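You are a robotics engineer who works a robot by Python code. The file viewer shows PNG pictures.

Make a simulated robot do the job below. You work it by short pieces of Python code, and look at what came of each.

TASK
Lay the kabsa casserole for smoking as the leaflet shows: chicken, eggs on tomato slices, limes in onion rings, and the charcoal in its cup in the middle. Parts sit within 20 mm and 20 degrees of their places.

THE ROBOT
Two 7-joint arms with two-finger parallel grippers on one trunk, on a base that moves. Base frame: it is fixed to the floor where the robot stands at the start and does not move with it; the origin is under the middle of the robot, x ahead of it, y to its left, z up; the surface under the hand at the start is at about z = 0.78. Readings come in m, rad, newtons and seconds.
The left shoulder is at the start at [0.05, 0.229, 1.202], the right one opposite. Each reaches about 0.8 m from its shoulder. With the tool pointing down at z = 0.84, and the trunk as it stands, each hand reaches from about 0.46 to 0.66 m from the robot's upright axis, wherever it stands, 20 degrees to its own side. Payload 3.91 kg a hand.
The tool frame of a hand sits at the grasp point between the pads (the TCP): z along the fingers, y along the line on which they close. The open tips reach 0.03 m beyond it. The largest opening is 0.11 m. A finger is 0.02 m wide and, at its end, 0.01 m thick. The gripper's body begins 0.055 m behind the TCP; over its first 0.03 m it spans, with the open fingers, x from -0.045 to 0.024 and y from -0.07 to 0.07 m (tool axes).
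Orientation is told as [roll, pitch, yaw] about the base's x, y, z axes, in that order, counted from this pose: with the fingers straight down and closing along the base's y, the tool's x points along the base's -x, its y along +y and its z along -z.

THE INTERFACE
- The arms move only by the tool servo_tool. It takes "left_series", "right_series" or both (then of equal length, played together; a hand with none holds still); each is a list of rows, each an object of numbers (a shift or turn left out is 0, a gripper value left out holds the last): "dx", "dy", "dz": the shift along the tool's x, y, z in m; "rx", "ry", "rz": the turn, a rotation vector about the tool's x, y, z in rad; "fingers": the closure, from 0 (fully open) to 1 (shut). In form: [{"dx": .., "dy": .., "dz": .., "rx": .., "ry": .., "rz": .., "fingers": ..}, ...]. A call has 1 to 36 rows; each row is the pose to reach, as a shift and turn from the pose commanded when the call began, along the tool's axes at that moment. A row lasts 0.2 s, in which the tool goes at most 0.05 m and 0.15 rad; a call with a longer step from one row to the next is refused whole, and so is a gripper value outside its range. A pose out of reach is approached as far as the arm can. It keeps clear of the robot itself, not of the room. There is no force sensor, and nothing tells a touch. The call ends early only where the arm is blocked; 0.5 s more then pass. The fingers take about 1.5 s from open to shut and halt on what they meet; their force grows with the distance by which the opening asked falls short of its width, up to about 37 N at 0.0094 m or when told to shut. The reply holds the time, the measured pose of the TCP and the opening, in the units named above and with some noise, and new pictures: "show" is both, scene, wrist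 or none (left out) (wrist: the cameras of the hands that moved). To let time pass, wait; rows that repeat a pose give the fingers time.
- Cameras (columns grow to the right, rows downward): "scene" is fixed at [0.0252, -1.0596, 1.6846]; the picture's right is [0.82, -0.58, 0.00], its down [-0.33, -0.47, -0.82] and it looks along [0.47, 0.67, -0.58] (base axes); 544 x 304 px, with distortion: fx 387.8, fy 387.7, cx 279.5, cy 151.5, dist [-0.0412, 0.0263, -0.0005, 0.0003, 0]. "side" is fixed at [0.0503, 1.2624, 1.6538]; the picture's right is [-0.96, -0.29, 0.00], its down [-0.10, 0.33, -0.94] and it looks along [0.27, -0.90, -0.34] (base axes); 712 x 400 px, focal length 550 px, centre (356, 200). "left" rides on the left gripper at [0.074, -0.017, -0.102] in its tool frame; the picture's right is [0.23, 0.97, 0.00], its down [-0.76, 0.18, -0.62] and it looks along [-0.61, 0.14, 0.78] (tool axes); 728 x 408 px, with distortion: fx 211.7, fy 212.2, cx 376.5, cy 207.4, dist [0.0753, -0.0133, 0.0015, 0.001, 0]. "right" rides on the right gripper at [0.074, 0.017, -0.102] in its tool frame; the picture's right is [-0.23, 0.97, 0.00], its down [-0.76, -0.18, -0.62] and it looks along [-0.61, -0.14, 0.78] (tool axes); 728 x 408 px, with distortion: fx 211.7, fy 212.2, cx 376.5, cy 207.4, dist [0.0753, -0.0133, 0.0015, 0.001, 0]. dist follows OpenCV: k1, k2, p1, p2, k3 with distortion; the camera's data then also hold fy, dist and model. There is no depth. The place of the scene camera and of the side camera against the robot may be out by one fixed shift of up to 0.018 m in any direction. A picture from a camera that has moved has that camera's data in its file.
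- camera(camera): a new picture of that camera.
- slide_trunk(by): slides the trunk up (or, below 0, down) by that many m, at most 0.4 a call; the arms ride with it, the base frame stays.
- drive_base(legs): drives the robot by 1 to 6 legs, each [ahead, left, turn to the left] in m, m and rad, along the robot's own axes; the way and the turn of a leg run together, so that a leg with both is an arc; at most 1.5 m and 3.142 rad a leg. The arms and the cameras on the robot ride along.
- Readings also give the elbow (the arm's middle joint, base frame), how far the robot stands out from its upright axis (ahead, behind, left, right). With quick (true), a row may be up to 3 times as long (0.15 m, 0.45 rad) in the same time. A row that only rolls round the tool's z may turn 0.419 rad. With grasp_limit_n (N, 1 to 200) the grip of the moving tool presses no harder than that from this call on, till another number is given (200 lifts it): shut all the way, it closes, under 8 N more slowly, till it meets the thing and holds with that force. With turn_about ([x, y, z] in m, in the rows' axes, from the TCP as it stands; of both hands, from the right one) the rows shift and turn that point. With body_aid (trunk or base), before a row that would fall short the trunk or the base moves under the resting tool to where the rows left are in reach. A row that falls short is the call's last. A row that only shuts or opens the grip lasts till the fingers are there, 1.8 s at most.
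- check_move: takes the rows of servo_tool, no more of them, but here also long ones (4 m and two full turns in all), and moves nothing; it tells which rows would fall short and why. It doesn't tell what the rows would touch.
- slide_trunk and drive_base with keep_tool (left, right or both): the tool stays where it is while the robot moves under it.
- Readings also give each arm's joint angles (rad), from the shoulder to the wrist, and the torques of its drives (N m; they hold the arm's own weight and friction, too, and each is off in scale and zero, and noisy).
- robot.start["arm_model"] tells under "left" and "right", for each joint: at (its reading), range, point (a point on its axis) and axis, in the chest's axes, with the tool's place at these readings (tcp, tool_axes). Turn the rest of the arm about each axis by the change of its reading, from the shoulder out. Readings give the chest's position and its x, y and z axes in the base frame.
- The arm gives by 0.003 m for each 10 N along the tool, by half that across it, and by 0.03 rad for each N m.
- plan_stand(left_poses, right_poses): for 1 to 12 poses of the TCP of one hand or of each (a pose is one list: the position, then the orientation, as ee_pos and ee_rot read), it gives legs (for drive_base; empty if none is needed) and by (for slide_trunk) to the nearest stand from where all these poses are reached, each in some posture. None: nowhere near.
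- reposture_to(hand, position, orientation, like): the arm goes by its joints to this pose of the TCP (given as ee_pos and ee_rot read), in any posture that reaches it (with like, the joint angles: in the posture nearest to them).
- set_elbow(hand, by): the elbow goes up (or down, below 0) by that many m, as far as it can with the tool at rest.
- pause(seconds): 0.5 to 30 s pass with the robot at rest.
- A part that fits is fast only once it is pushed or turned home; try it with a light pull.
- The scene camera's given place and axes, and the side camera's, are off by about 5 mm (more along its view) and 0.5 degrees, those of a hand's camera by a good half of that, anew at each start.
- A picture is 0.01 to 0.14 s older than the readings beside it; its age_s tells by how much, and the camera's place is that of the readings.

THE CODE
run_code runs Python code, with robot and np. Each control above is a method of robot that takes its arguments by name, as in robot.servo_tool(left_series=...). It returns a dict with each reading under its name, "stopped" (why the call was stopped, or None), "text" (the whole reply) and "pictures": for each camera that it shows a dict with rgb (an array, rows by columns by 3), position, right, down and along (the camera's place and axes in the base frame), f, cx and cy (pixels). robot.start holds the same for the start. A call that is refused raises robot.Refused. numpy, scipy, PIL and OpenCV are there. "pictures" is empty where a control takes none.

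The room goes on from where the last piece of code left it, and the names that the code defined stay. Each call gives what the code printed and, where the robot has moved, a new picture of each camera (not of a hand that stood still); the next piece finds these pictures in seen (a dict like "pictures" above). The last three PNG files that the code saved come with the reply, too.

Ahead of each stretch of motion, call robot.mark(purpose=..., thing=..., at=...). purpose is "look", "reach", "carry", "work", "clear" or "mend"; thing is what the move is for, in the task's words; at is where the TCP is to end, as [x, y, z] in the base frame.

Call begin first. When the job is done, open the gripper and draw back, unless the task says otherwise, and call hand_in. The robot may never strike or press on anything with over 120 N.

Request:
begin()

```text
The code runs in /workdir/runs/start0.
clock: 0.0
left_ee_pos: [0.4125, -0.0569, 1.0672]
left_ee_rot: [-0.001, 0.0, 0.003]
left_width: 0.1097
left_joint angles: [1.665, 0.094, -1.504, 1.545, 1.663, -1.649, 1.457]
left_joint torques: [13.35, 1.34, 6.22, -2.1, 0.08, 0.0, -0.02]
left_elbow: [0.357, 0.2373, 1.2321]
right_ee_pos: [0.3065, -0.3805, 1.1371]
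right_ee_rot: [-0.001, 0.001, 0.001]
right_width: 0.1102
right_joint angles: [0.873, 1.491, -0.377, 2.161, -1.323, 2.011, -2.449]
right_joint torques: [6.14, 5.89, 4.91, -1.5, -0.01, 0.02, 0.03]
right_elbow: [0.0859, -0.5376, 1.1952]
trunk travel left (down, up): [-0.422, 0.081]
robot x, y, heading: [0.001, 0.002, 0.004]
stands out: [0.458, 0.295, 0.295, 0.602]
chest position: [0.0001, -0.0002, 1.2022]
chest axes: [[1.0, 0.0, 0.0], [0.0, 1.0, 0.0], [0.0, 0.0, 1.0]]
at 0 s; pictures: scene, right, left, side
```

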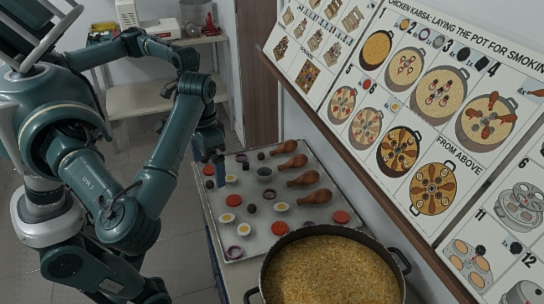

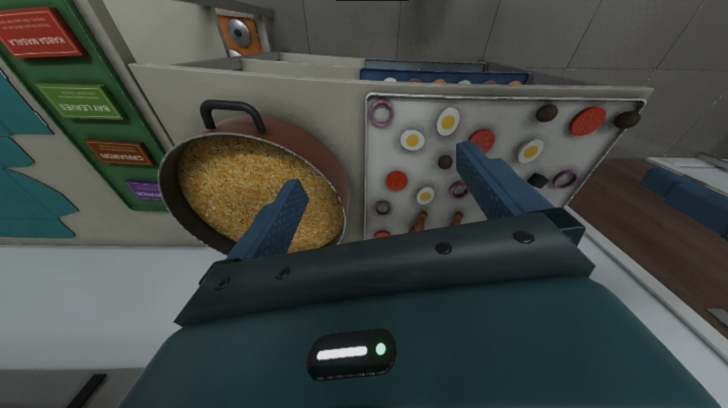

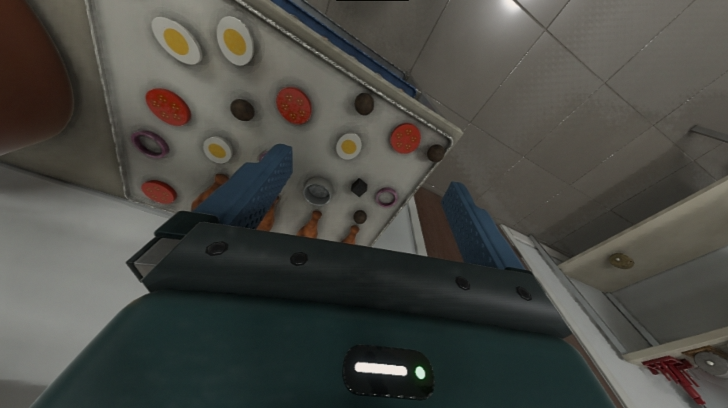

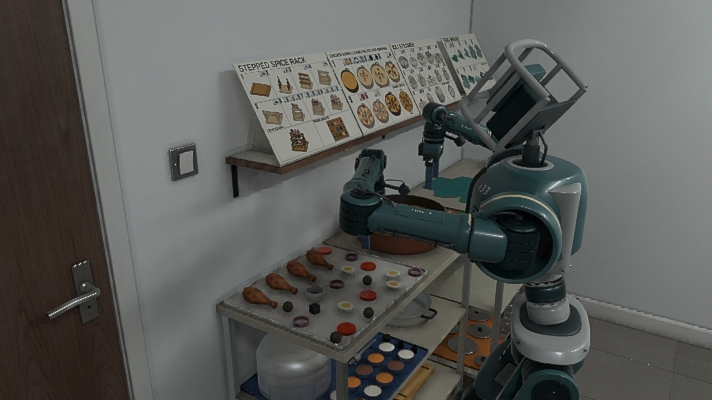

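```python
from PIL import Image
import cv2
print(robot.start.keys())
P=robot.start['pictures']
for k,v in P.items():
    print(k,{a:(b if a!='rgb' else b.shape) for a,b in v.items()})
print(robot.start['arm_model'])
def up(img,box,s,name):
    im=Image.fromarray(img).crop(box)
    im=im.resize((int(im.width*s),int(im.height*s)),Image.LANCZOS); im.save(name)
up(P['scene']['rgb'],(300,0,544,250),5,'a.png')
up(P['side']['rgb'],(310,30,440,150),8,'b.png')
up(P['scene']['rgb'],(180,120,420,304),5,'c.png')
```

```text
dict_keys(['stopped', 'text', 'clock', 'left_ee_pos', 'left_ee_rot', 'left_width', 'left_joint angles', 'left_joint torques', 'left_elbow', 'right_ee_pos', 'right_ee_rot', 'right_width', 'right_joint angles', 'right_joint torques', 'right_elbow', 'trunk travel left (down, up)', 'robot x, y, heading', 'stands out', 'chest position', 'chest axes', 'pictures', 'arm_model'])
scene {'position': array([ 0.0252, -1.0596,  1.6846]), 'right': array([ 0.8167, -0.5771,  0.    ]), 'down': array([-0.3343, -0.4732, -0.8151]), 'along': array([ 0.4703,  0.6657, -0.5794]), 'f': 387.8, 'cx': 279.5, 'cy': 151.5, 'fy': 387.7, 'dist': array([-0.0412,  0.0263, -0.0005,  0.0003,  0.    ]), 'model': 'radial', 'age_s': 0.038, 'rgb': (304, 544, 3)}
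right {'position': array([ 0.2322, -0.3642,  1.2398]), 'right': array([ 2.279e-01,  9.737e-01, -5.000e-04]), 'down': array([ 0.7613, -0.1778,  0.6235]), 'along': array([ 0.6071, -0.1425, -0.7818]), 'f': 211.7, 'cx': 376.5, 'cy': 207.4, 'fy': 212.2, 'dist': array([ 0.0753, -0.0133,  0.0015,  0.001 ,  0.    ]), 'model': 'radial', 'age_s': 0.042, 'rgb': (408, 728, 3)}
left {'position': array([ 0.3385, -0.0728,  1.1696]), 'right': array([-2.290e-01,  9.734e-01, -5.000e-04]), 'down': array([0.7609, 0.1793, 0.6237]), 'along': array([ 0.6072,  0.1424, -0.7817]), 'f': 211.7, 'cx': 376.5, 'cy': 207.4, 'fy': 212.2, 'dist': array([ 0.0753, -0.0133,  0.0015,  0.001 ,  0.    ]), 'model': 'radial', 'age_s': 0.043, 'rgb': (408, 728, 3)}
side {'position': array([0.0503, 1.2624, 1.6538]), 'right': array([-0.9572, -0.2895,  0.    ]), 'down': array([-0.0989,  0.327 , -0.9398]), 'along': array([ 0.2721, -0.8996, -0.3416]), 'f': 549.5, 'cx': 356.0, 'cy': 200.0, 'age_s': 0.033, 'rgb': (400, 712, 3)}
{'left': {'at': [1.66592, 0.09407, -1.50412, 1.54392, 1.66382, -1.64846, 1.45752], 'range': [[-1.15192, 2.96706], [-0.40143, 2.56563], [-2.56563, 2.56563], [0.03491, 2.51327], [-2.86234, 2.86234], [-2.00713, 2.00713], [-3.00197, 3.00197]], 'point': [[0.05, 0.1646, 0.0], [0.05, 0.229, 0.0], [0.1422, 0.2377, 0.0088], [0.359, 0.2383, 0.0308], [0.3896, 0.1456, 0.0401], [0.4128, -0.0565, 0.056], [0.4128, -0.0565, 0.001]], 'axis': [[0.0, -1.0, 0.0], [-0.095, 0.0, 0.9955], [-0.9911, -0.094, -0.0945], [0.101, -0.0664, -0.9927], [-0.1136, 0.9905, -0.0778], [-0.9935, -0.1139, 0.0], [0.0, 0.0001, 1.0]], 'slides': [False, False, False, False, False, False, False], 'tcp': [0.4128, -0.0565, -0.134], 'tool_axes': [[-1.0, -0.001, 0.0], [-0.001, 1.0, -0.0001], [0.0, -0.0001, -1.0]]}, 'right': {'at': [0.87301, 1.49103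, -0.37647, 2.16019, -1.32244, 2.00975, -2.44835], 'range': [[-1.15192, 2.96706], [-0.40143, 2.56563], [-2.56563, 2.56563], [0.03491, 2.51327], [-2.86234, 2.86234], [-2.00713, 2.00713], [-3.00197, 3.00197]], 'point': [[0.05, -0.1646, 0.0], [0.05, -0.229, 0.0], [0.0557, -0.3217, -0.0048], [0.0865, -0.5374, -0.0063], [0.1641, -0.4981, 0.0389], [0.3062, -0.3801, 0.1256], [0.3062, -0.3801, 0.0706]], 'axis': [[0.0, -1.0, 0.0], [-0.6425, 0.0, -0.7663], [0.0611, -0.9968, -0.0512], [-0.4741, -0.0742, 0.8773], [0.6962, 0.5784, 0.4251], [-0.639, 0.7692, -0.0001], [0.0002, 0.0, -1.0]], 'slides': [False, False, False, False, False, False, False], 'tcp': [0.3062, -0.3802, -0.0644], 'tool_axes': [[-1.0, 0.0, -0.0002], [0.0, 1.0, 0.0], [0.0002, 0.0, -1.0]]}}
at 0 s; pictures: a.png, b.png, c.png
```

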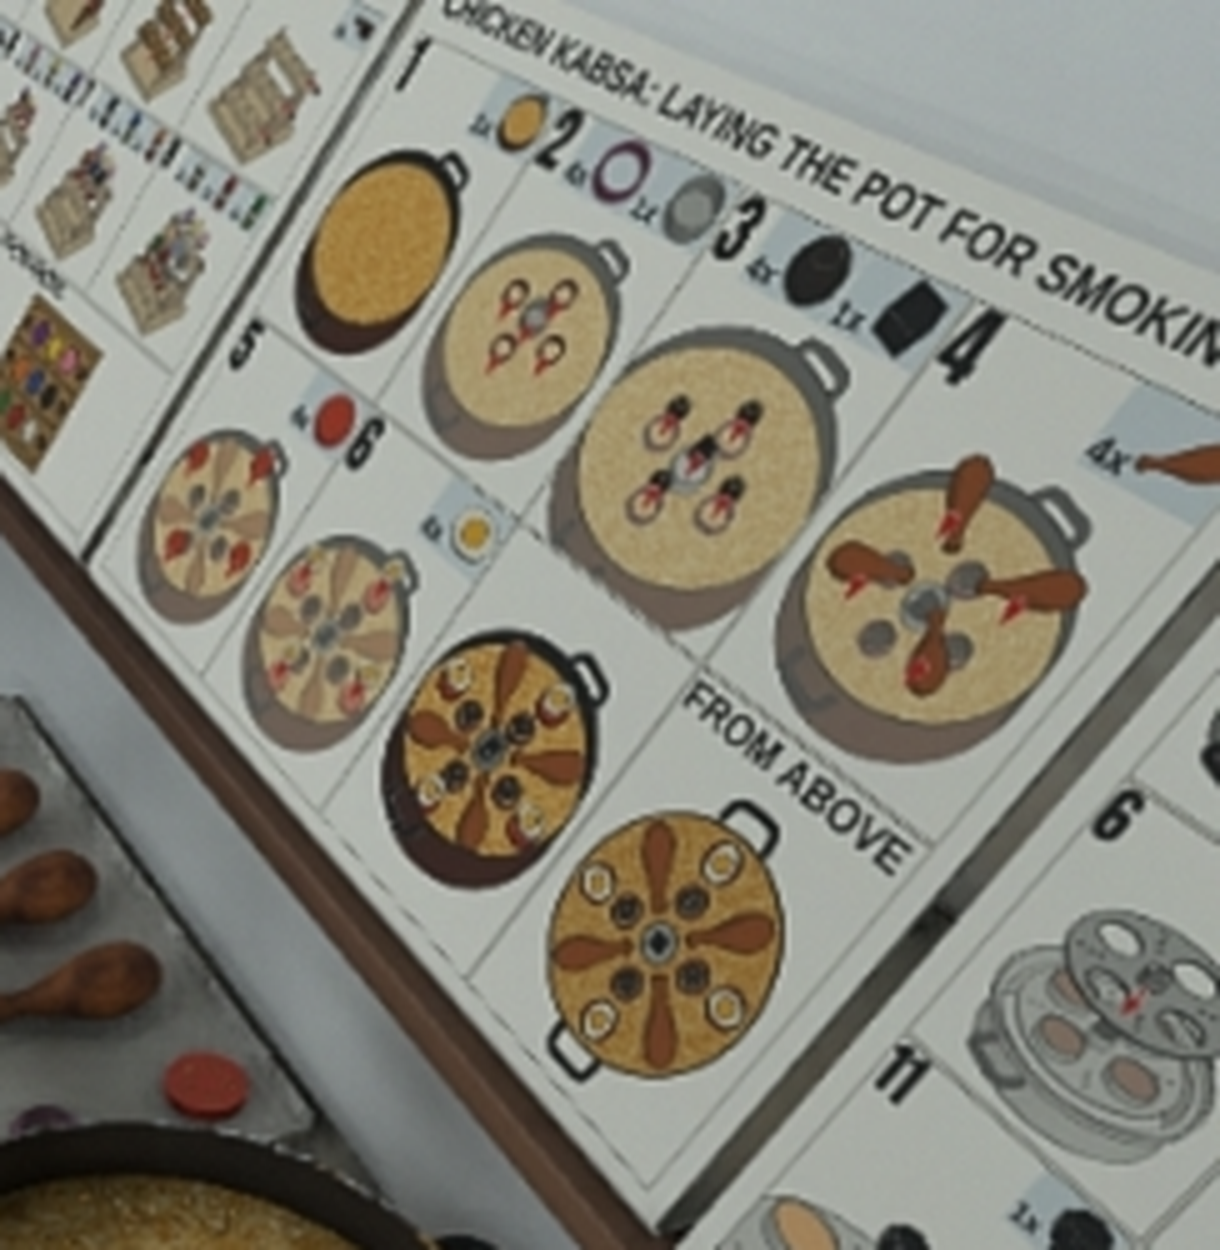

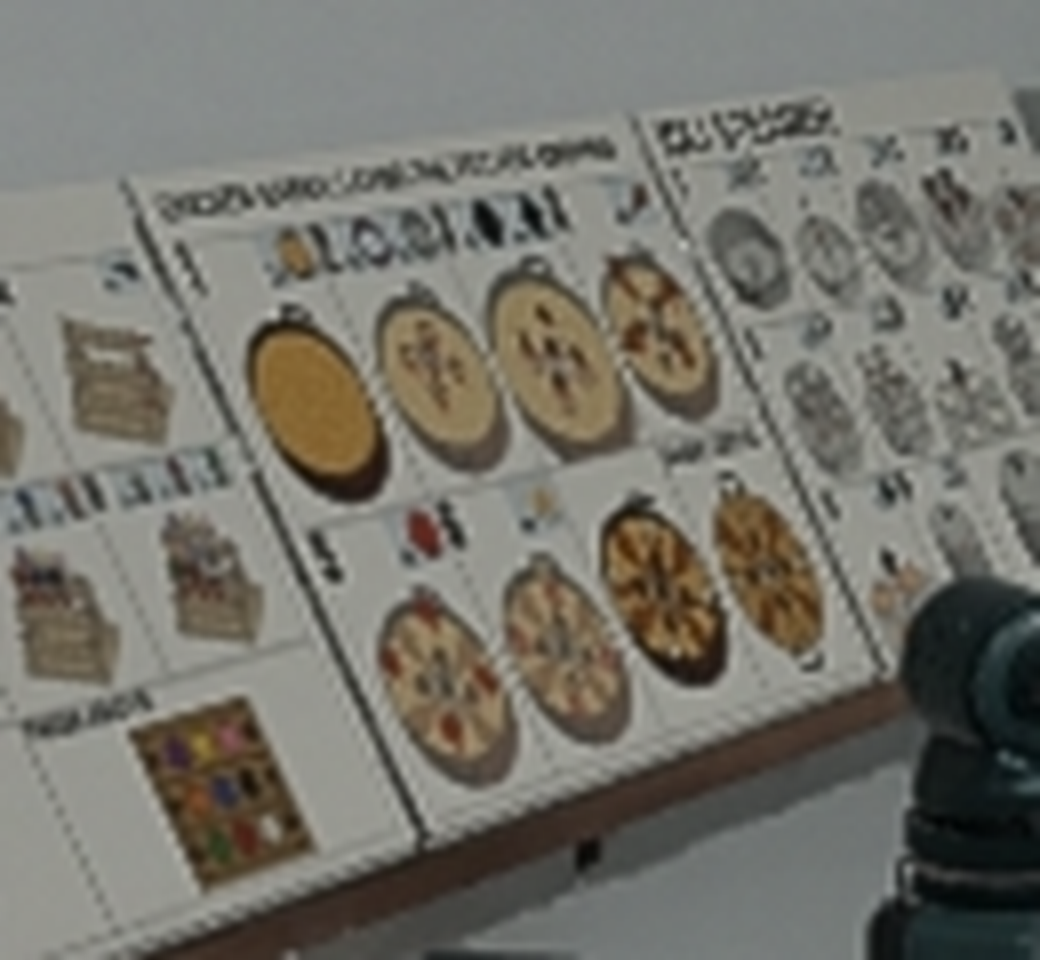

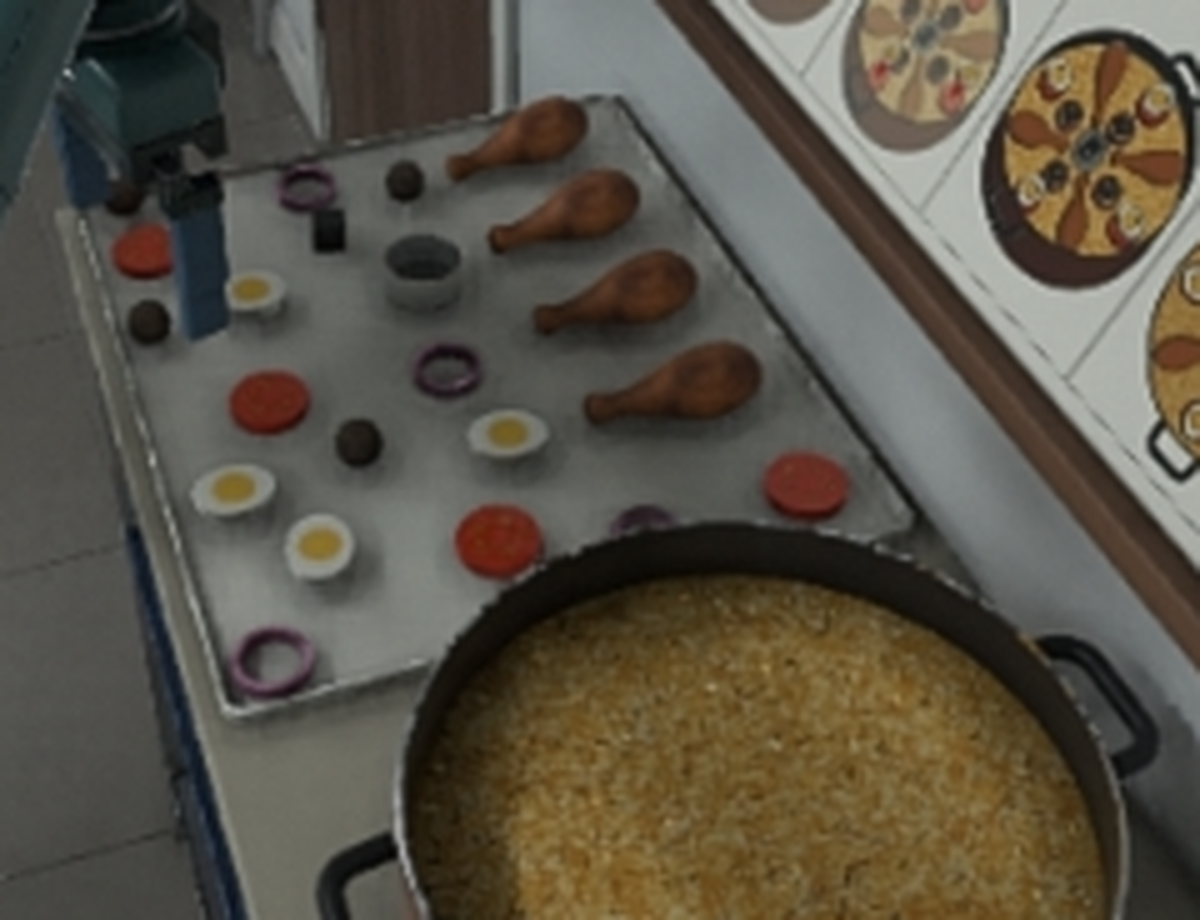

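```python
import time
def avg(cam,n=12):
    acc=[];
    for i in range(n):
        r=robot.camera(camera=cam); p=r['pictures'][cam]; acc.append(p['rgb'].astype(float))
    q=dict(p); q['rgb']=np.clip(np.mean(acc,0)+.5,0,255).astype(np.uint8); q['stack']=acc
    return q
A={c:avg(c,8) for c in ['scene','side','left','right']}
for c in A: print(c,np.std(A[c]['stack'],0).mean(), A[c]['position'],A[c]['along'])
r=robot.camera(camera='left'); print(r['text'])
up(A['side']['rgb'],(205,170,485,385),5,'a.png')
up(A['left']['rgb'],(60,0,480,270),3.4,'b.png')
up(A['right']['rgb'],(140,60,660,280),2.8,'c.png')
```

```text
scene 0.7066962237730665 [ 0.0252 -1.0596  1.6846] [ 0.4703  0.6657 -0.5794]
side 0.6905570775880521 [0.0503 1.2624 1.6538] [ 0.2721 -0.8996 -0.3416]
left 3.6081251161265926 [ 0.3385 -0.0728  1.1696] [ 0.6072  0.1424 -0.7817]
right 3.635944204037418 [ 0.2322 -0.3642  1.2398] [ 0.6071 -0.1425 -0.7818]
taken
at 0 s; pictures: a.png, b.png, c.png
```

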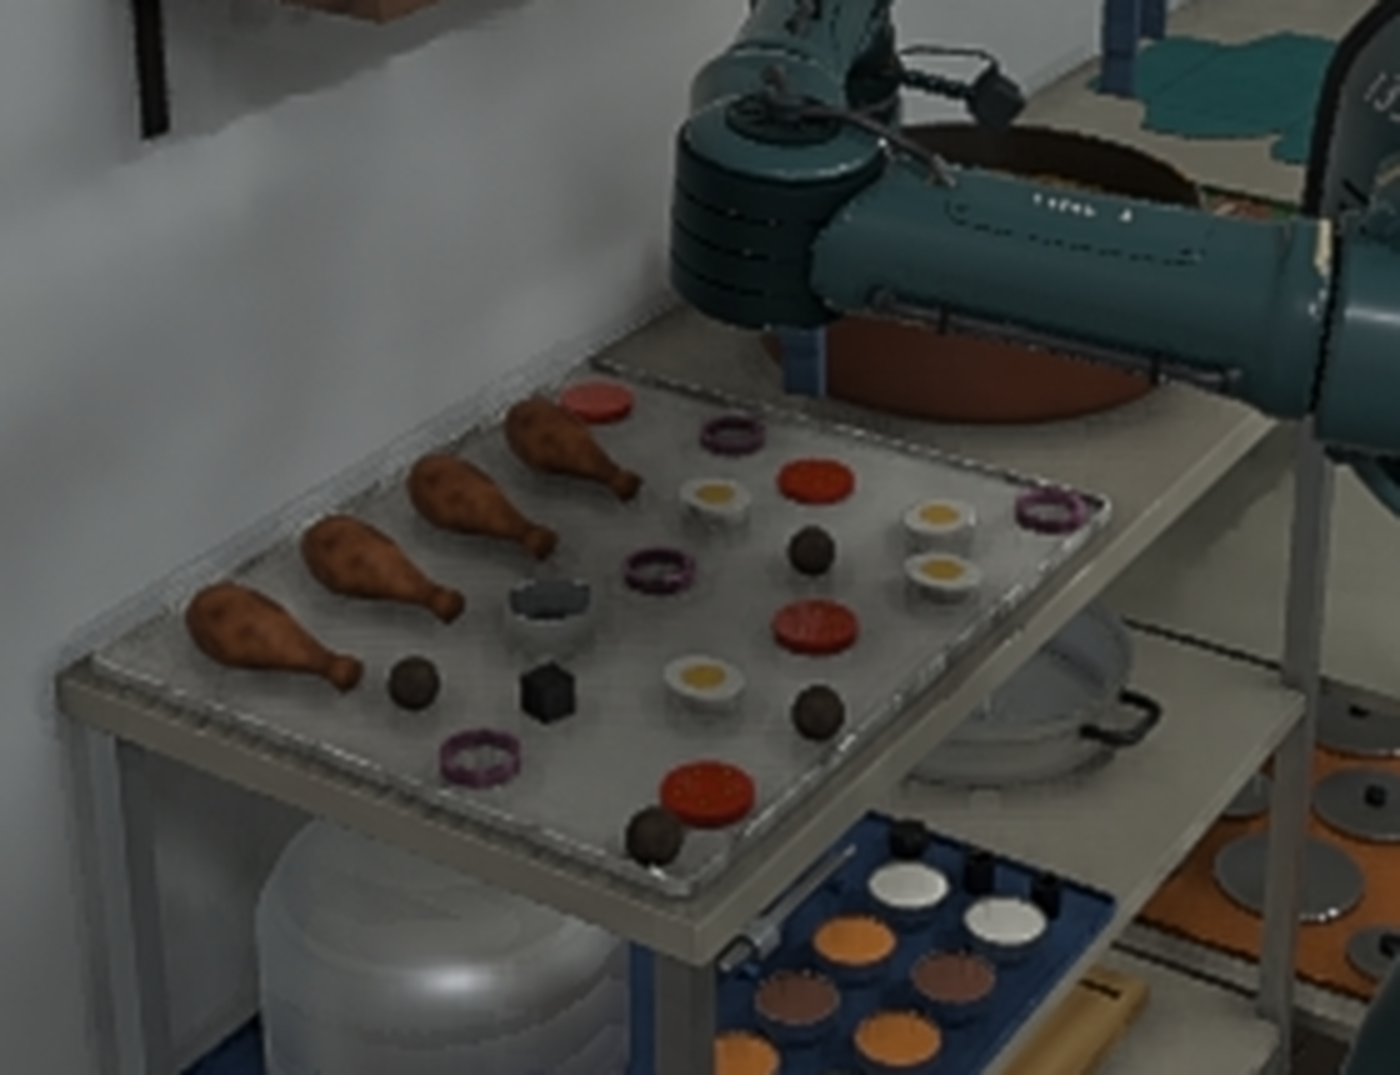

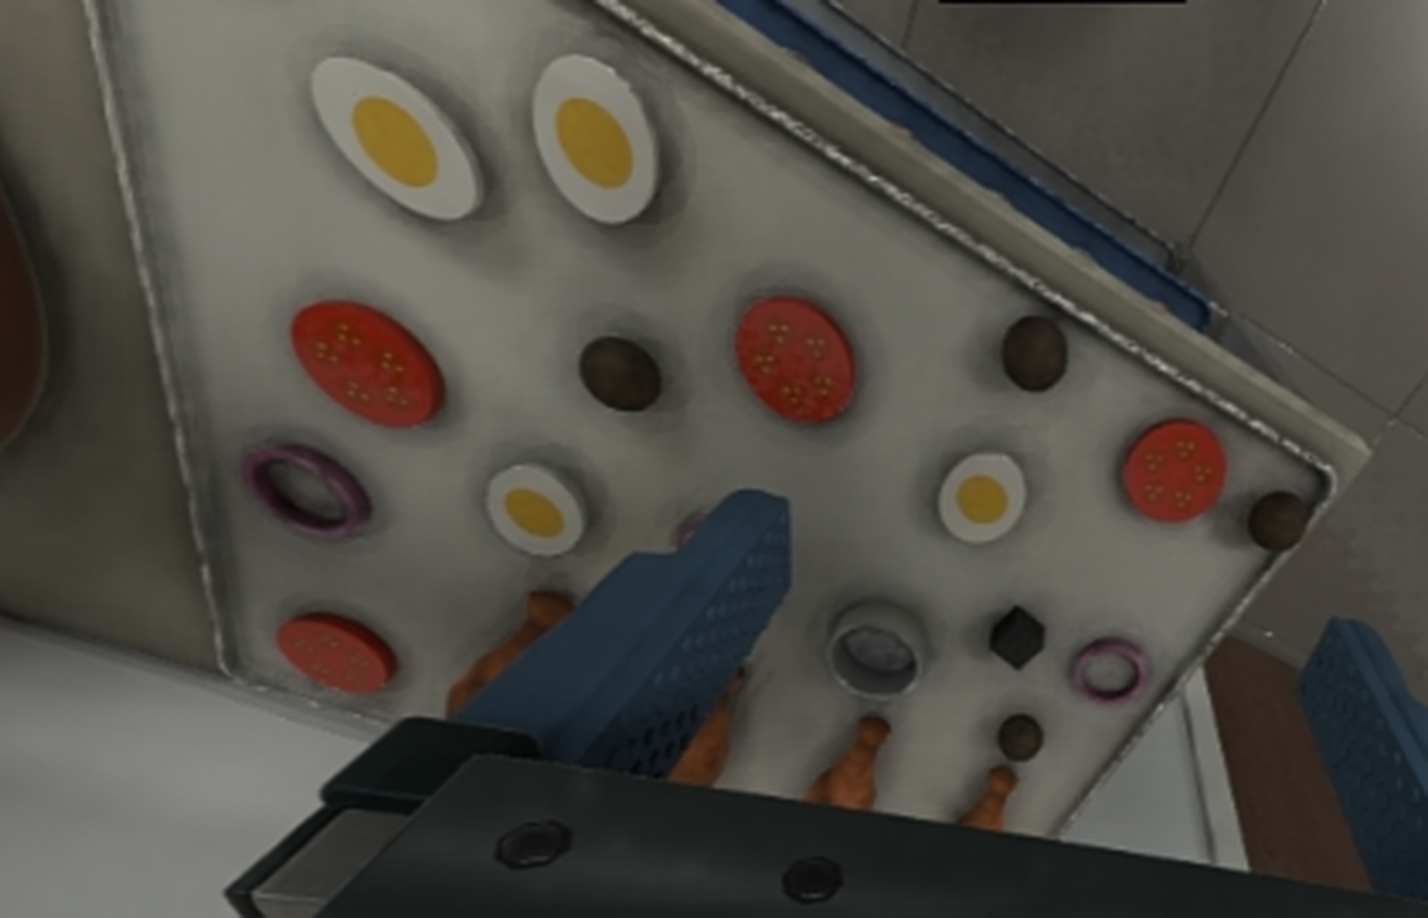

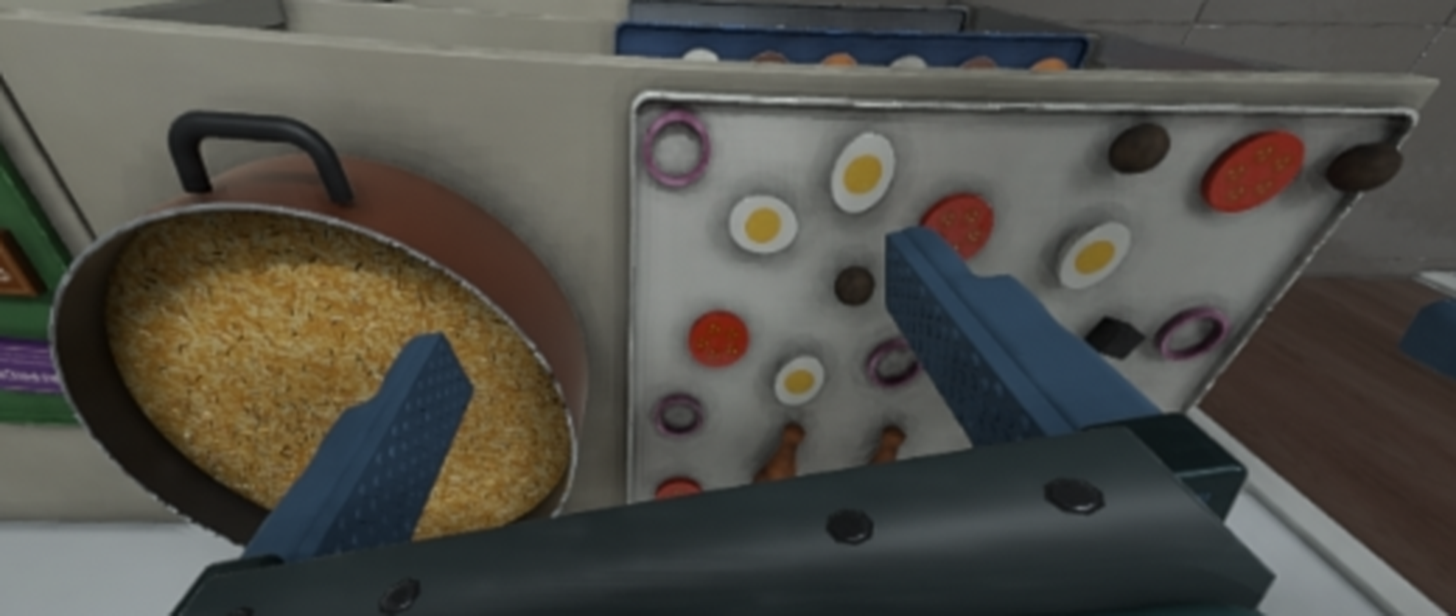

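```python
from scipy.spatial.transform import Rotation as Rot
from scipy.optimize import least_squares
np.set_printoptions(precision=4,suppress=True,linewidth=160)
def camR(c):
    M=np.array([c['right'],c['down'],c['along']],float); u,s,vt=np.linalg.svd(M); return u@vt
def Kd(c):
    return np.array([[c['f'],0,c['cx']],[0,c.get('fy',c['f']),c['cy']],[0,0,1.]]), np.array(c.get('dist',np.zeros(5)),float)
def proj(c,X):
    X=np.atleast_2d(X).astype(float); R=camR(c); Y=(X-c['position'])@R.T
    x=Y[:,0]/Y[:,2]; y=Y[:,1]/Y[:,2]; K,d=Kd(c); r2=x*x+y*y
    k=1+d[0]*r2+d[1]*r2**2+d[4]*r2**3
    xd=x*k+2*d[2]*x*y+d[3]*(r2+2*x*x); yd=y*k+d[2]*(r2+2*y*y)+2*d[3]*x*y
    return np.c_[K[0,0]*xd+K[0,2],K[1,1]*yd+K[1,2]]
def ray(c,uv):
    K,d=Kd(c); uv=np.atleast_2d(uv).astype(float)
    n=cv2.undistortPointsIter(uv.reshape(-1,1,2),K,d,None,None,(3,100,1e-9)).reshape(-1,2)
    D=np.c_[n,np.ones(len(n))]@camR(c); return D/np.linalg.norm(D,axis=1)[:,None]
def onz(c,uv,z):
    D=ray(c,uv); t=(z-c['position'][2])/D[:,2]; return c['position']+D*t[:,None]
def adj(c,p):
    q=dict(c); R=Rot.from_rotvec(p[3:6]).as_matrix()
    q['position']=c['position']+p[:3]
    for k in('right','down','along'): q[k]=R@c[k]
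    return q
def z2p(o,s,d): return {k:np.array(o)+np.array(v)/s-0.5 for k,v in d.items()}
obs={'scene':z2p((180,120),5,dict(E1=(320,545),E2=(233,488),E3=(507,432),E4=(250,289),T1=(498,537),T2=(270,398),T3=(806,482),L1=(358,442),L2=(149,321),L3=(404,180),O1=(273,660),O2=(448,369),O4=(307,187),CH=(328,230),CUP=(422,258),
 B1=(598,408),B2=(546,319),B3=(501,238),B4=(458,168))),
'side':z2p((205,170),5,dict(E1=(938,514),E2=(941,569),E3=(713,494),E4=(703,676),T1=(816,477),T2=(816,621),T3=(597,397),T4=(707,787),L1=(812,550),L2=(818,712),L3=(413,683),L4=(654,836),O1=(1051,510),O2=(659,570),O3=(732,435),O4=(480,757),CH=(548,691),CUP=(550,598),
 B1=(626,485),B2=(540,541),B3=(448,604),B4=(345,673))),
'left':z2p((60,0),3.4,dict(E1=(395,141),E2=(594,142),E3=(534,512),E4=(981,499),T1=(364,362),T2=(794,360),T3=(335,655),T4=(1175,472),L1=(620,373),L2=(1034,353),L3=(1020,737),L4=(1277,521),O3=(306,489),O4=(1110,670),CH=(1017,636),CUP=(875,655),B1=(550,607),B3=(874,730),B4=(1002,779))),
'right':z2p((140,60),2.8,dict(E1=(762,226),E2=(862,174),E3=(799,381),E4=(1095,257),T1=(719,339),T2=(958,227),T4=(1254,172),L1=(854,285),L2=(1139,148),L4=(1365,167),O1=(677,149),O2=(895,362),O3=(679,414),O4=(1191,333),CH=(1115,337),B1=(792,434),B2=(892,437)))}
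names=sorted({k for o in obs.values() for k in o}); cams=list(obs)
def tri(pairs):
    M=np.zeros((3,3));b=np.zeros(3)
    for c,uv in pairs:
        d=ray(c,uv)[0]; Q=np.eye(3)-np.outer(d,d); M+=Q; b+=Q@c['position']
    return np.linalg.solve(M,b)
X0=np.array([tri([(A[c],obs[c][n]) for c in cams if n in obs[c]]) for n in names])
sig={'scene':[.012]*3+[.006]*3,'side':[.012]*3+[.006]*3,'left':[.002]*3+[.004]*3,'right':[.002]*3+[.004]*3}
def res(p):
    X=p[24:].reshape(-1,3); r=[]
    for i,c in enumerate(cams):
        q=adj(A[c],p[6*i:6*i+6]); ks=list(obs[c])
        r.append(((proj(q,X[[names.index(k) for k in ks]])-np.array([obs[c][k] for k in ks]))/0.4).ravel())
        r.append(p[6*i:6*i+6]/sig[c])
    return np.concatenate(r)
s=least_squares(res,np.r_[np.zeros(24),X0.ravel()],loss='soft_l1')
print(np.sqrt(np.mean(s.fun**2))); print(s.x[:24].reshape(4,6))
X=dict(zip(names,s.x[24:].reshape(-1,3)))
for n,x0 in zip(names,X0): print(n,X[n],x0)
C={c:adj(A[c],s.x[6*i:6*i+6]) for i,c in enumerate(cams)}; corr0={c:s.x[6*i:6*i+6] for i,c in enumerate(cams)}
```

```text
0.5246401889092549
[[ 0.0047 -0.0085 -0.0063 -0.0013  0.0034  0.0007]
 [ 0.0076  0.0029 -0.0073  0.0006 -0.0009 -0.0007]
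 [-0.0004 -0.0001 -0.0001 -0.0019 -0.0019  0.0019]
 [ 0.0001  0.0003  0.0005  0.0038  0.0004 -0.0015]]
B1 [ 0.6327 -0.3249  0.7906] [ 0.6253 -0.3223  0.8015]
B2 [ 0.6593 -0.2313  0.7915] [ 0.651  -0.2313  0.8032]
B3 [ 0.685  -0.1359  0.7914] [ 0.6765 -0.1334  0.8038]
B4 [ 0.7115 -0.0424  0.7906] [ 0.7028 -0.0414  0.8027]
CH [ 0.5857 -0.054   0.7931] [ 0.579  -0.0556  0.8032]
CUP [ 0.6148 -0.1366  0.8048] [ 0.6067 -0.134   0.8177]
E1 [ 0.415  -0.3292  0.7983] [ 0.4102 -0.3262  0.8092]
E2 [ 0.3953 -0.2559  0.7984] [ 0.3907 -0.2541  0.8093]
E3 [ 0.5658 -0.3146  0.7986] [ 0.5591 -0.3117  0.8091]
E4 [ 0.5009 -0.0882  0.7989] [ 0.4951 -0.0893  0.8093]
L1 [ 0.4831 -0.2628  0.7951] [ 0.4772 -0.2609  0.8061]
L2 [ 0.4264 -0.0745  0.7949] [ 0.4218 -0.0759  0.8056]
L3 [ 0.6649 -0.0372  0.7949] [ 0.6565 -0.0362  0.8074]
L4 [0.4779 0.071  0.7948] [0.4734 0.0659 0.8005]
O1 [ 0.3506 -0.3807  0.7858] [ 0.3447 -0.3791  0.7996]
O2 [ 0.5758 -0.2273  0.7844] [ 0.5686 -0.2281  0.7965]
O3 [ 0.5891 -0.4312  0.785 ] [ 0.5829 -0.4291  0.7922]
O4 [0.6033 0.0106 0.7844] [0.597  0.0081 0.7945]
T1 [ 0.5116 -0.3785  0.7882] [ 0.506  -0.3746  0.7987]
T2 [ 0.4583 -0.1852  0.7895] [ 0.4532 -0.1849  0.7996]
T3 [ 0.7007 -0.4539  0.7884] [ 0.6925 -0.4471  0.7998]
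T4 [0.4671 0.0092 0.788 ] [0.4626 0.0049 0.7944]
at 0 s; pictures: none, as the robot has not moved
```

```python
def ortho(c,z,x0,x1,y0,y1,res=0.0005,grid=0.05):
    # picture: up = +x, left = +y
    xs=np.arange(x1,x0,-res); ys=np.arange(y1,y0,-res)
    XX,YY=np.meshgrid(xs,ys,indexing='ij'); Pn=np.c_[XX.ravel(),YY.ravel(),np.full(XX.size,z)]
    uv=proj(c,Pn); bad=((Pn-c['position'])@c['along'])<0.02
    Y=(Pn-c['position'])@camR(c).T; bad|=np.hypot(Y[:,0],Y[:,1])>2.1*Y[:,2]
    uv[bad]=-10
    im=cv2.remap(c['rgb'],uv[:,0].reshape(XX.shape).astype(np.float32),uv[:,1].reshape(XX.shape).astype(np.float32),cv2.INTER_CUBIC)
    im=np.clip(im.astype(float)*1.3,0,255).astype(np.uint8)
    if grid:
        ov=im.copy()
        for x in np.arange(np.ceil(x0/grid)*grid,x1,grid):
            r=int(round((x1-x)/res)); cv2.line(ov,(0,r),(im.shape[1],r),(0,255,255),1); cv2.putText(im,'%.2f'%x,(2,r-2),0,0.45,(255,255,0),1); cv2.putText(ov,'%.2f'%x,(2,r-2),0,0.45,(255,255,0),1)
        for y in np.arange(np.ceil(y0/grid)*grid,y1,grid):
            r=int(round((y1-y)/res)); cv2.line(ov,(r,0),(r,im.shape[0]),(0,255,255),1); cv2.putText(im,'%.2f'%y,(r+2,12),0,0.45,(255,255,0),1); cv2.putText(ov,'%.2f'%y,(r+2,12),0,0.45,(255,255,0),1)
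        im=cv2.addWeighted(im,0.7,ov,0.3,0)
    return im
def save(im,n): Image.fromarray(im).save(n)
save(ortho(C['scene'],0.79,0.25,0.9,-0.6,0.15,0.0006),'a.png')
up(A['scene']['rgb'],(230,205,430,304),7,'b.png')
up(A['right']['rgb'],(140,85,370,275),6,'c.png')
```

```text
at 0 s; pictures: a.png, b.png, c.png
```

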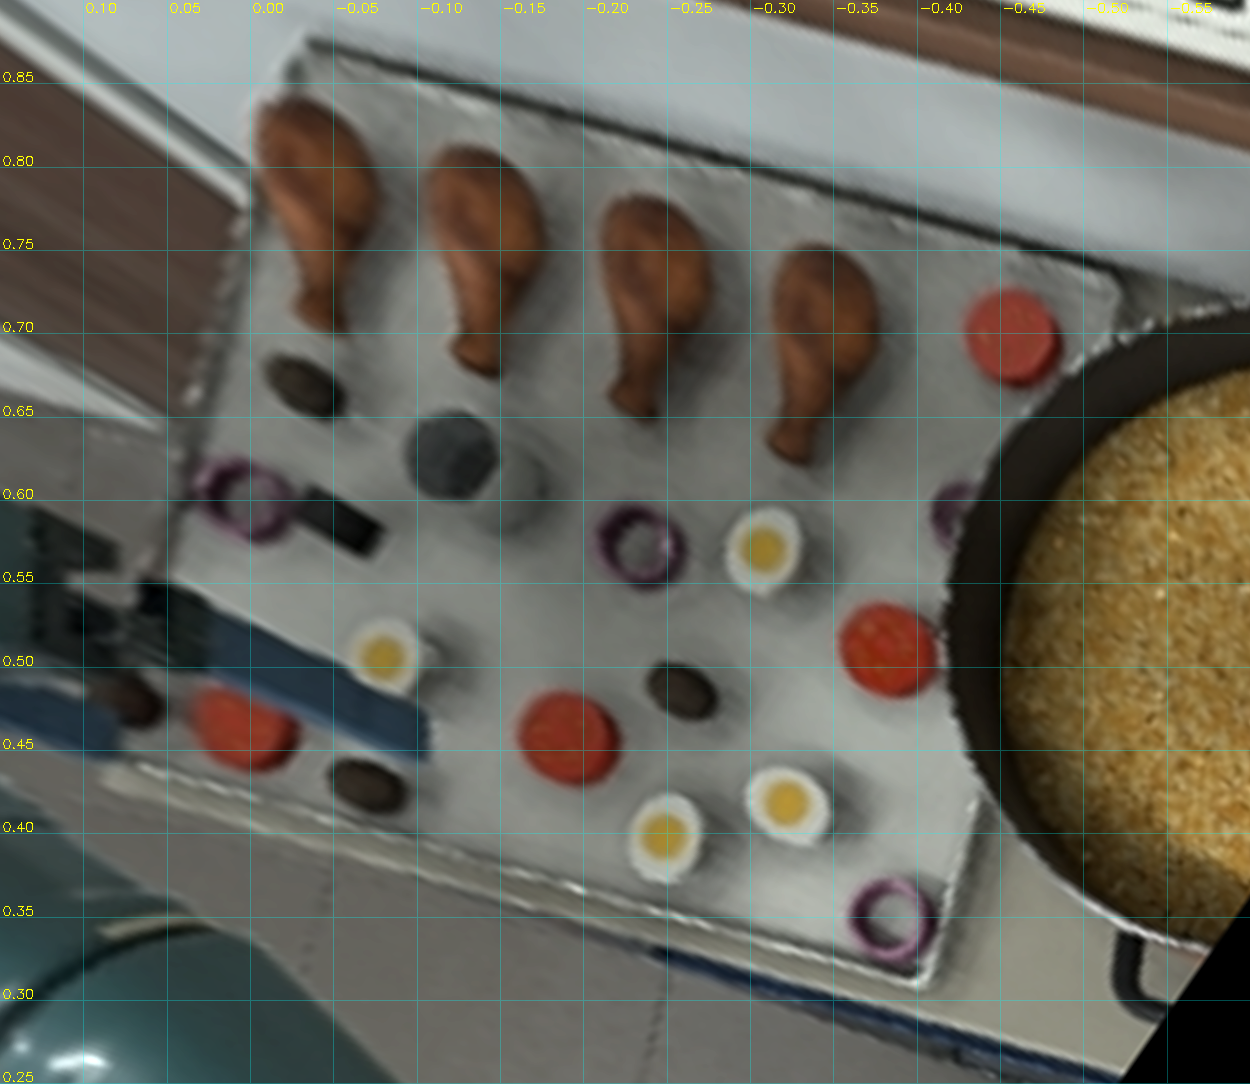

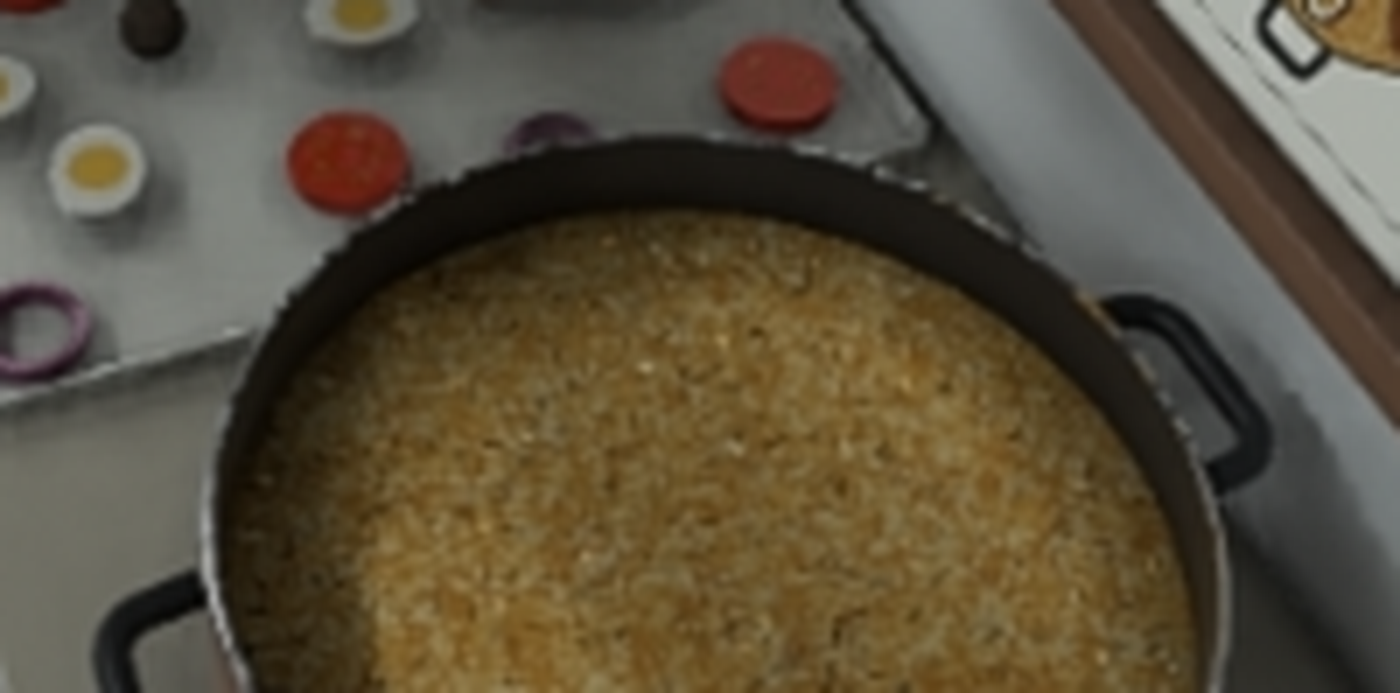

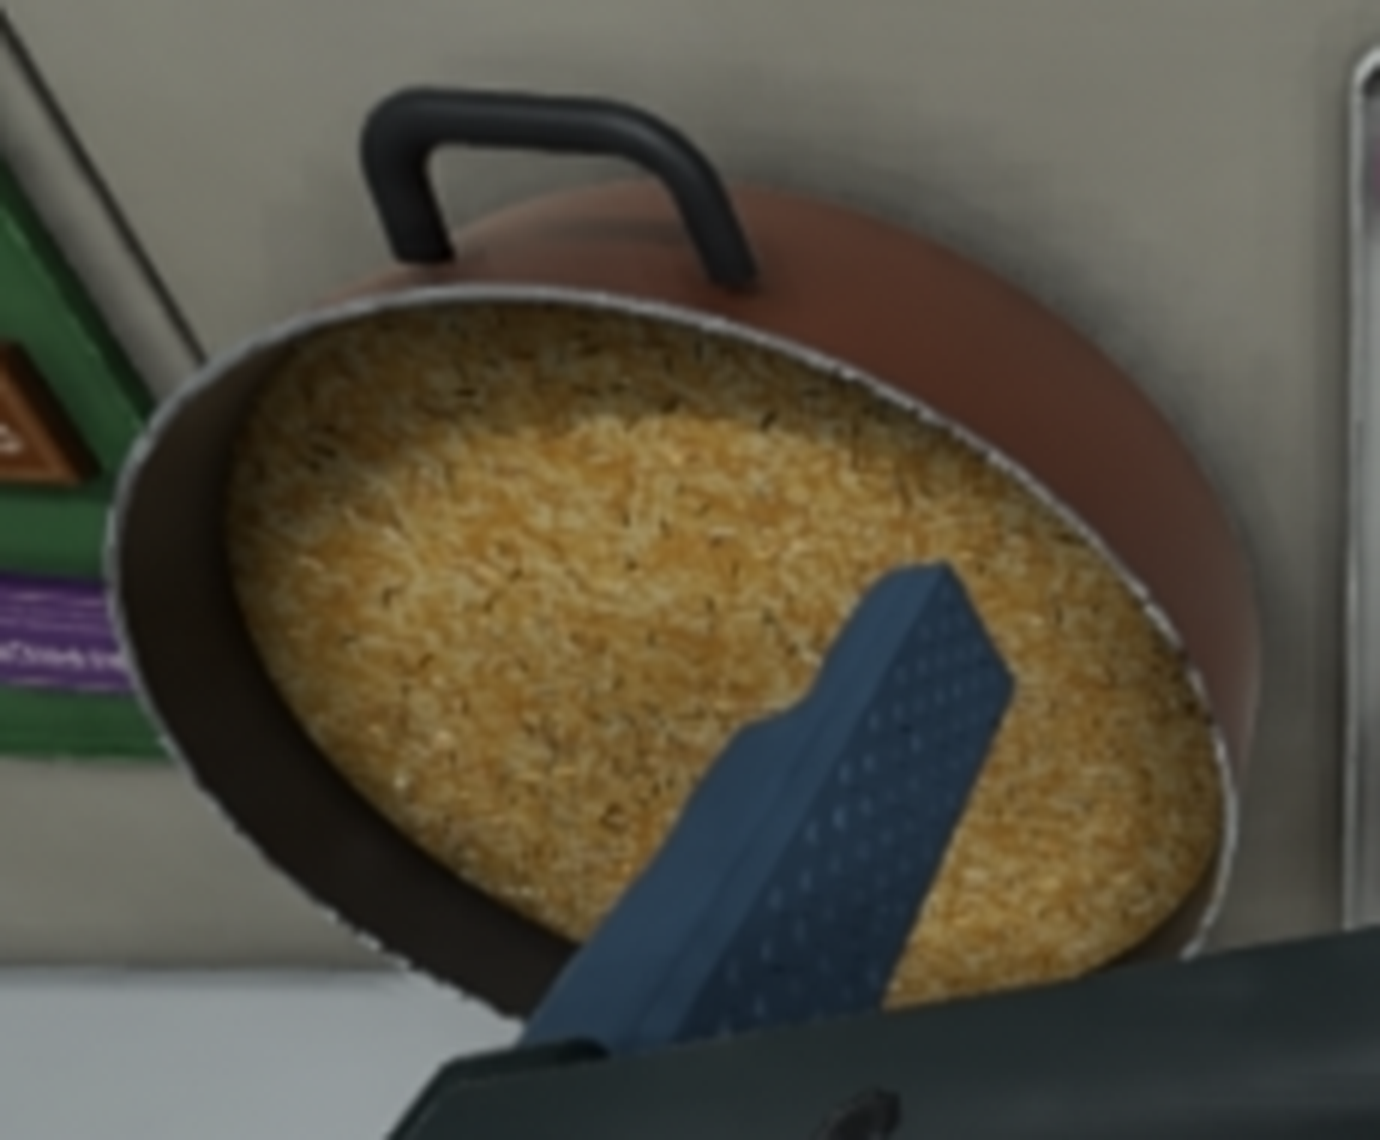

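```python
def zp(o,s,L): return np.array(o)+np.array(L,float)/s-0.5
rim={'scene':zp((230,205),7,[(210,530),(222,440),(290,298),(400,203),(640,137),(790,146),(915,186),(1020,245),(1140,360),(1185,435),(1222,590),(1217,680),(240,670)]),
'right':zp((140,85),6,[(112,560),(140,450),(200,378),(330,310),(500,292),(700,322),(850,374),(1000,460),(1150,605),(1222,750),(1230,830),(1200,940),(150,720),(240,828),(370,940),(470,997)]),
'side':zp((205,170),5,[(920,124),(1000,122),(1100,140),(1160,163),(1198,195)])}
rice={'scene':zp((230,205),7,[(300,360),(400,280),(520,226),(660,209),(800,224),(940,280),(1060,370),(1140,480),(1185,600)]),
'right':zp((140,85),6,[(228,520),(245,620),(300,720),(400,830),(500,900),(570,940),(1130,950),(1195,885),(245,420)])}
def fitc(pts,x0,fix=None):
    def f(p):
        r=[]
        for c,uv in pts.items():
            W=onz(C[c],uv,p[2]); r.append(np.hypot(*(W[:,:2]-p[:2]).T)-p[3])
        return np.concatenate(r)
    s=least_squares(f,x0); return s.x,s.fun
rimfit,e=fitc(rim,[.45,-.66,.9,.17]); print(rimfit,e*1000)
ricefit,e=fitc(rice,[.45,-.66,.86,.17]); print(ricefit,e*1000)
def f(p):
    return np.concatenate([np.hypot(*(onz(C[c],uv,p[0])[:,:2]-rimfit[:2]).T)-p[1] for c,uv in rice.items()])
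s=least_squares(f,[.86,.17]); print(s.x,s.fun*1000)
save(ortho(C['scene'],rimfit[2]-0.015,0.15,0.75,-0.95,-0.4,0.0006),'a.png')
save(ortho(C['right'],rimfit[2]-0.015,0.15,0.75,-0.95,-0.4,0.0006),'b.png')
```

```text
[ 0.4651 -0.6649  0.8953  0.1716] [ 1.2575  0.0247  0.3855  0.5707 -1.0739  0.2474 -0.191  -0.383  -0.4177 -0.7864 -1.7538 -0.7467  1.8549  0.6317  0.403   0.3468  0.7254 -0.0587 -0.6676
 -0.3038 -0.2428 -0.3633 -0.079  -0.1291  1.1879  3.0114  0.2443  1.9243  1.9214 -0.7633  3.3501 -3.6188 -4.3425 -2.1659]
[ 0.4643 -0.664   0.858   0.1677] [ 1.3505 -1.2178 -0.5478 -1.4595 -0.1964 -0.6096 -0.5948 -1.3712 -0.2759 -0.6328 -0.0021 -0.4309  0.4557 -0.0774  1.5557  2.2788  1.5368  0.2388]
[0.8571 0.1681] [ 2.5411 -0.0479  0.4566 -0.7646  0.1    -0.791  -1.2515 -2.4179 -1.6083 -0.6009 -0.0648 -0.5895  0.1962 -0.4     1.2077  2.1478  1.5183  0.3689]
at 0 s; pictures: a.png, b.png
```

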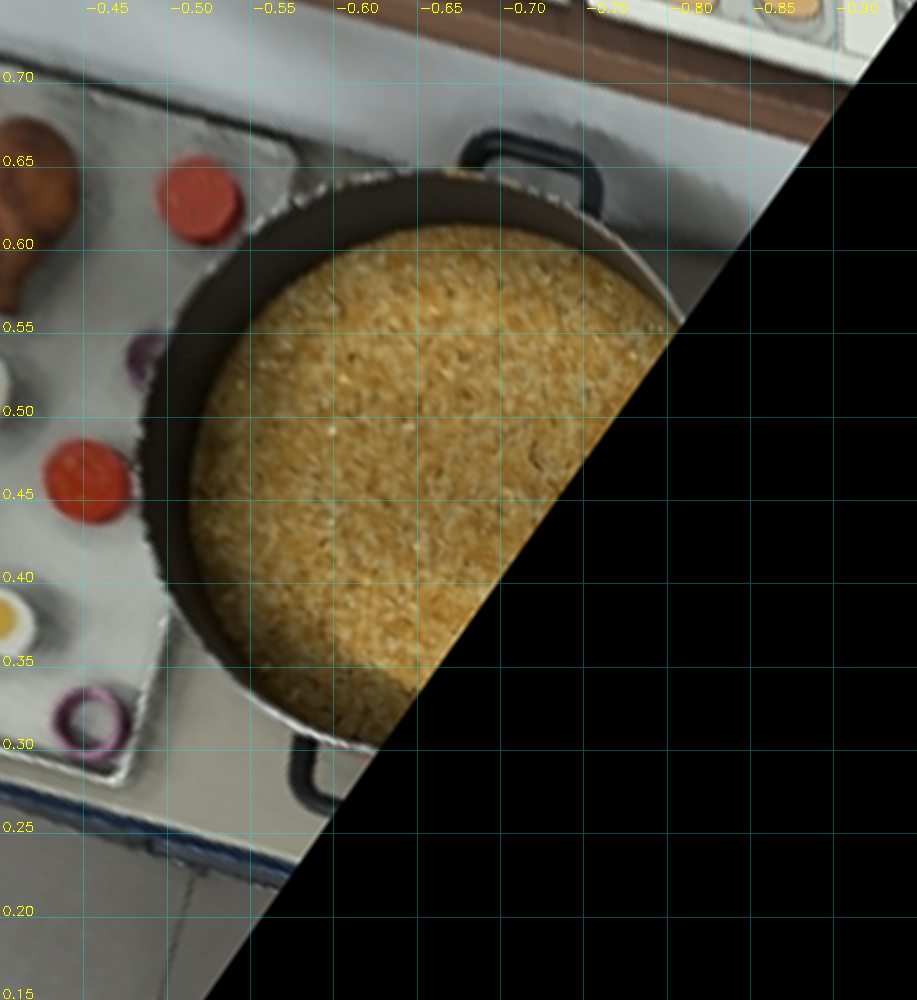

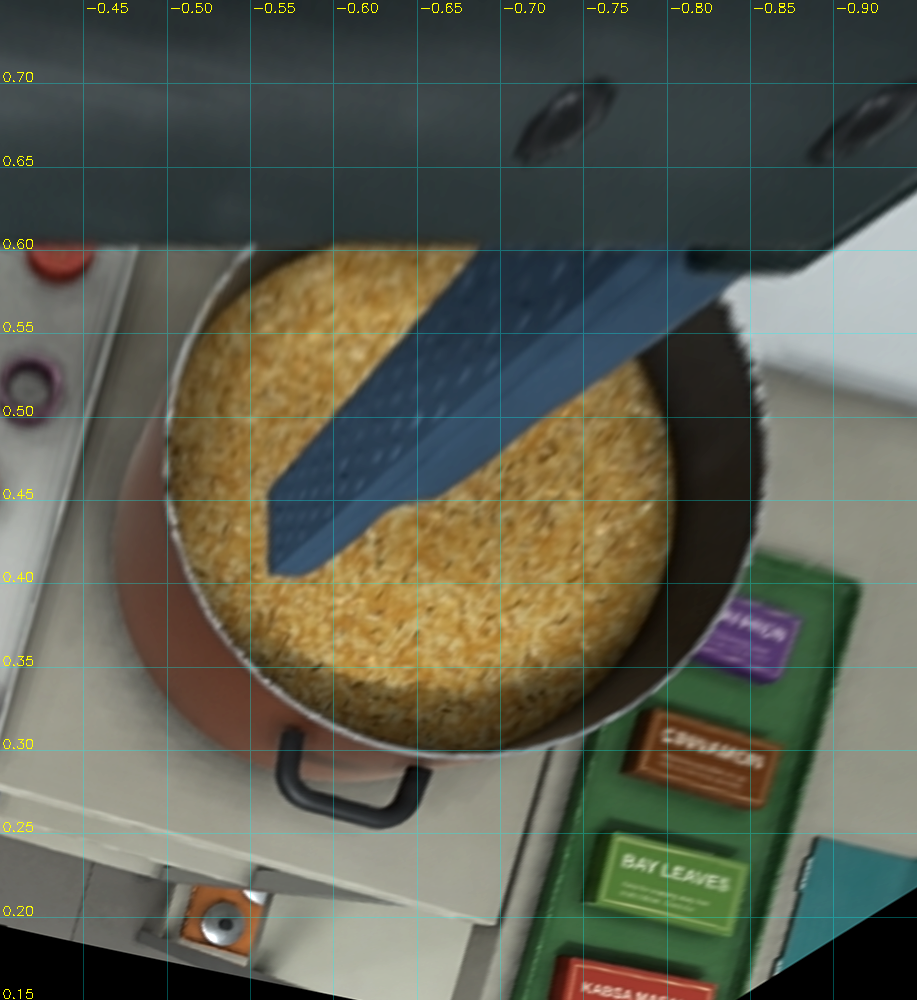

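```python
A['scene2']=avg('scene',20)
sp=zp((300,0),5,[(658,942),(489,748),(326,635),(211,518),(384,240),(334,420),(818,270),(622,171),(523,122),(475,534)])
dp=zp((310,30),8,[(768,570),(660,585),(562,645),(443,682),(312,402),(424,533),(487,220),(366,243),(294,254),(541,500)])
LP=np.array([tri([(C['scene'],a),(C['side'],b)]) for a,b in zip(sp,dp)]); print(LP)
m=LP.mean(0); u,s_,vt=np.linalg.svd(LP-m); n=vt[2]; n=n*np.sign(n[2]); print(n,(LP-m)@n, np.degrees(np.arctan2(-n[1],-n[0])))
ex=np.cross([0,0,1],n); ex/=np.linalg.norm(ex); ey=np.cross(n,ex); print(ex,ey)
def leaf(c,cen,w,h,res):
    a=np.arange(-w/2,w/2,res); b=np.arange(h/2,-h/2,-res); BB,AA=np.meshgrid(b,a,indexing='ij')
    Pn=cen+AA.reshape(-1,1)*ex+BB.reshape(-1,1)*ey; uv=proj(c,Pn)
    im=cv2.remap(c['rgb'],uv[:,0].reshape(AA.shape).astype(np.float32),uv[:,1].reshape(AA.shape).astype(np.float32),cv2.INTER_LANCZOS4)
    return np.clip(im*1.4,0,255).astype(np.uint8)
cs=dict(C['scene']); cs['rgb']=A['scene2']['rgb']
save(leaf(cs,m+ex*0.04,0.6,0.42,0.0004),'a.png')
d=ray(cs,sp[0])[0]; c0=cs['position']+d*((m-cs['position'])@n)/(d@n)
LA=leaf(cs,c0,0.15,0.15,0.000125); save(LA,'b.png')
```

```text
[[ 0.4895 -0.8295  1.2793]
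 [ 0.5202 -0.7329  1.2864]
 [ 0.5416 -0.6339  1.2752]
 [ 0.5695 -0.537   1.2754]
 [ 0.6342 -0.5546  1.3905]
 [ 0.5909 -0.5793  1.332 ]
 [ 0.6114 -0.7536  1.4478]
 [ 0.6401 -0.6549  1.4465]
 [ 0.6551 -0.597   1.4468]
 [ 0.5639 -0.6776  1.3325]]
[-0.8323  0.2352  0.5019] [-0.0004  0.0003  0.0001 -0.0002 -0.0004  0.0005  0.0005 -0.0009  0.0005  0.    ] -15.781110549823685
[-0.272  -0.9623  0.    ] [ 0.483  -0.1365  0.8649]
at 0 s; pictures: a.png, b.png
```

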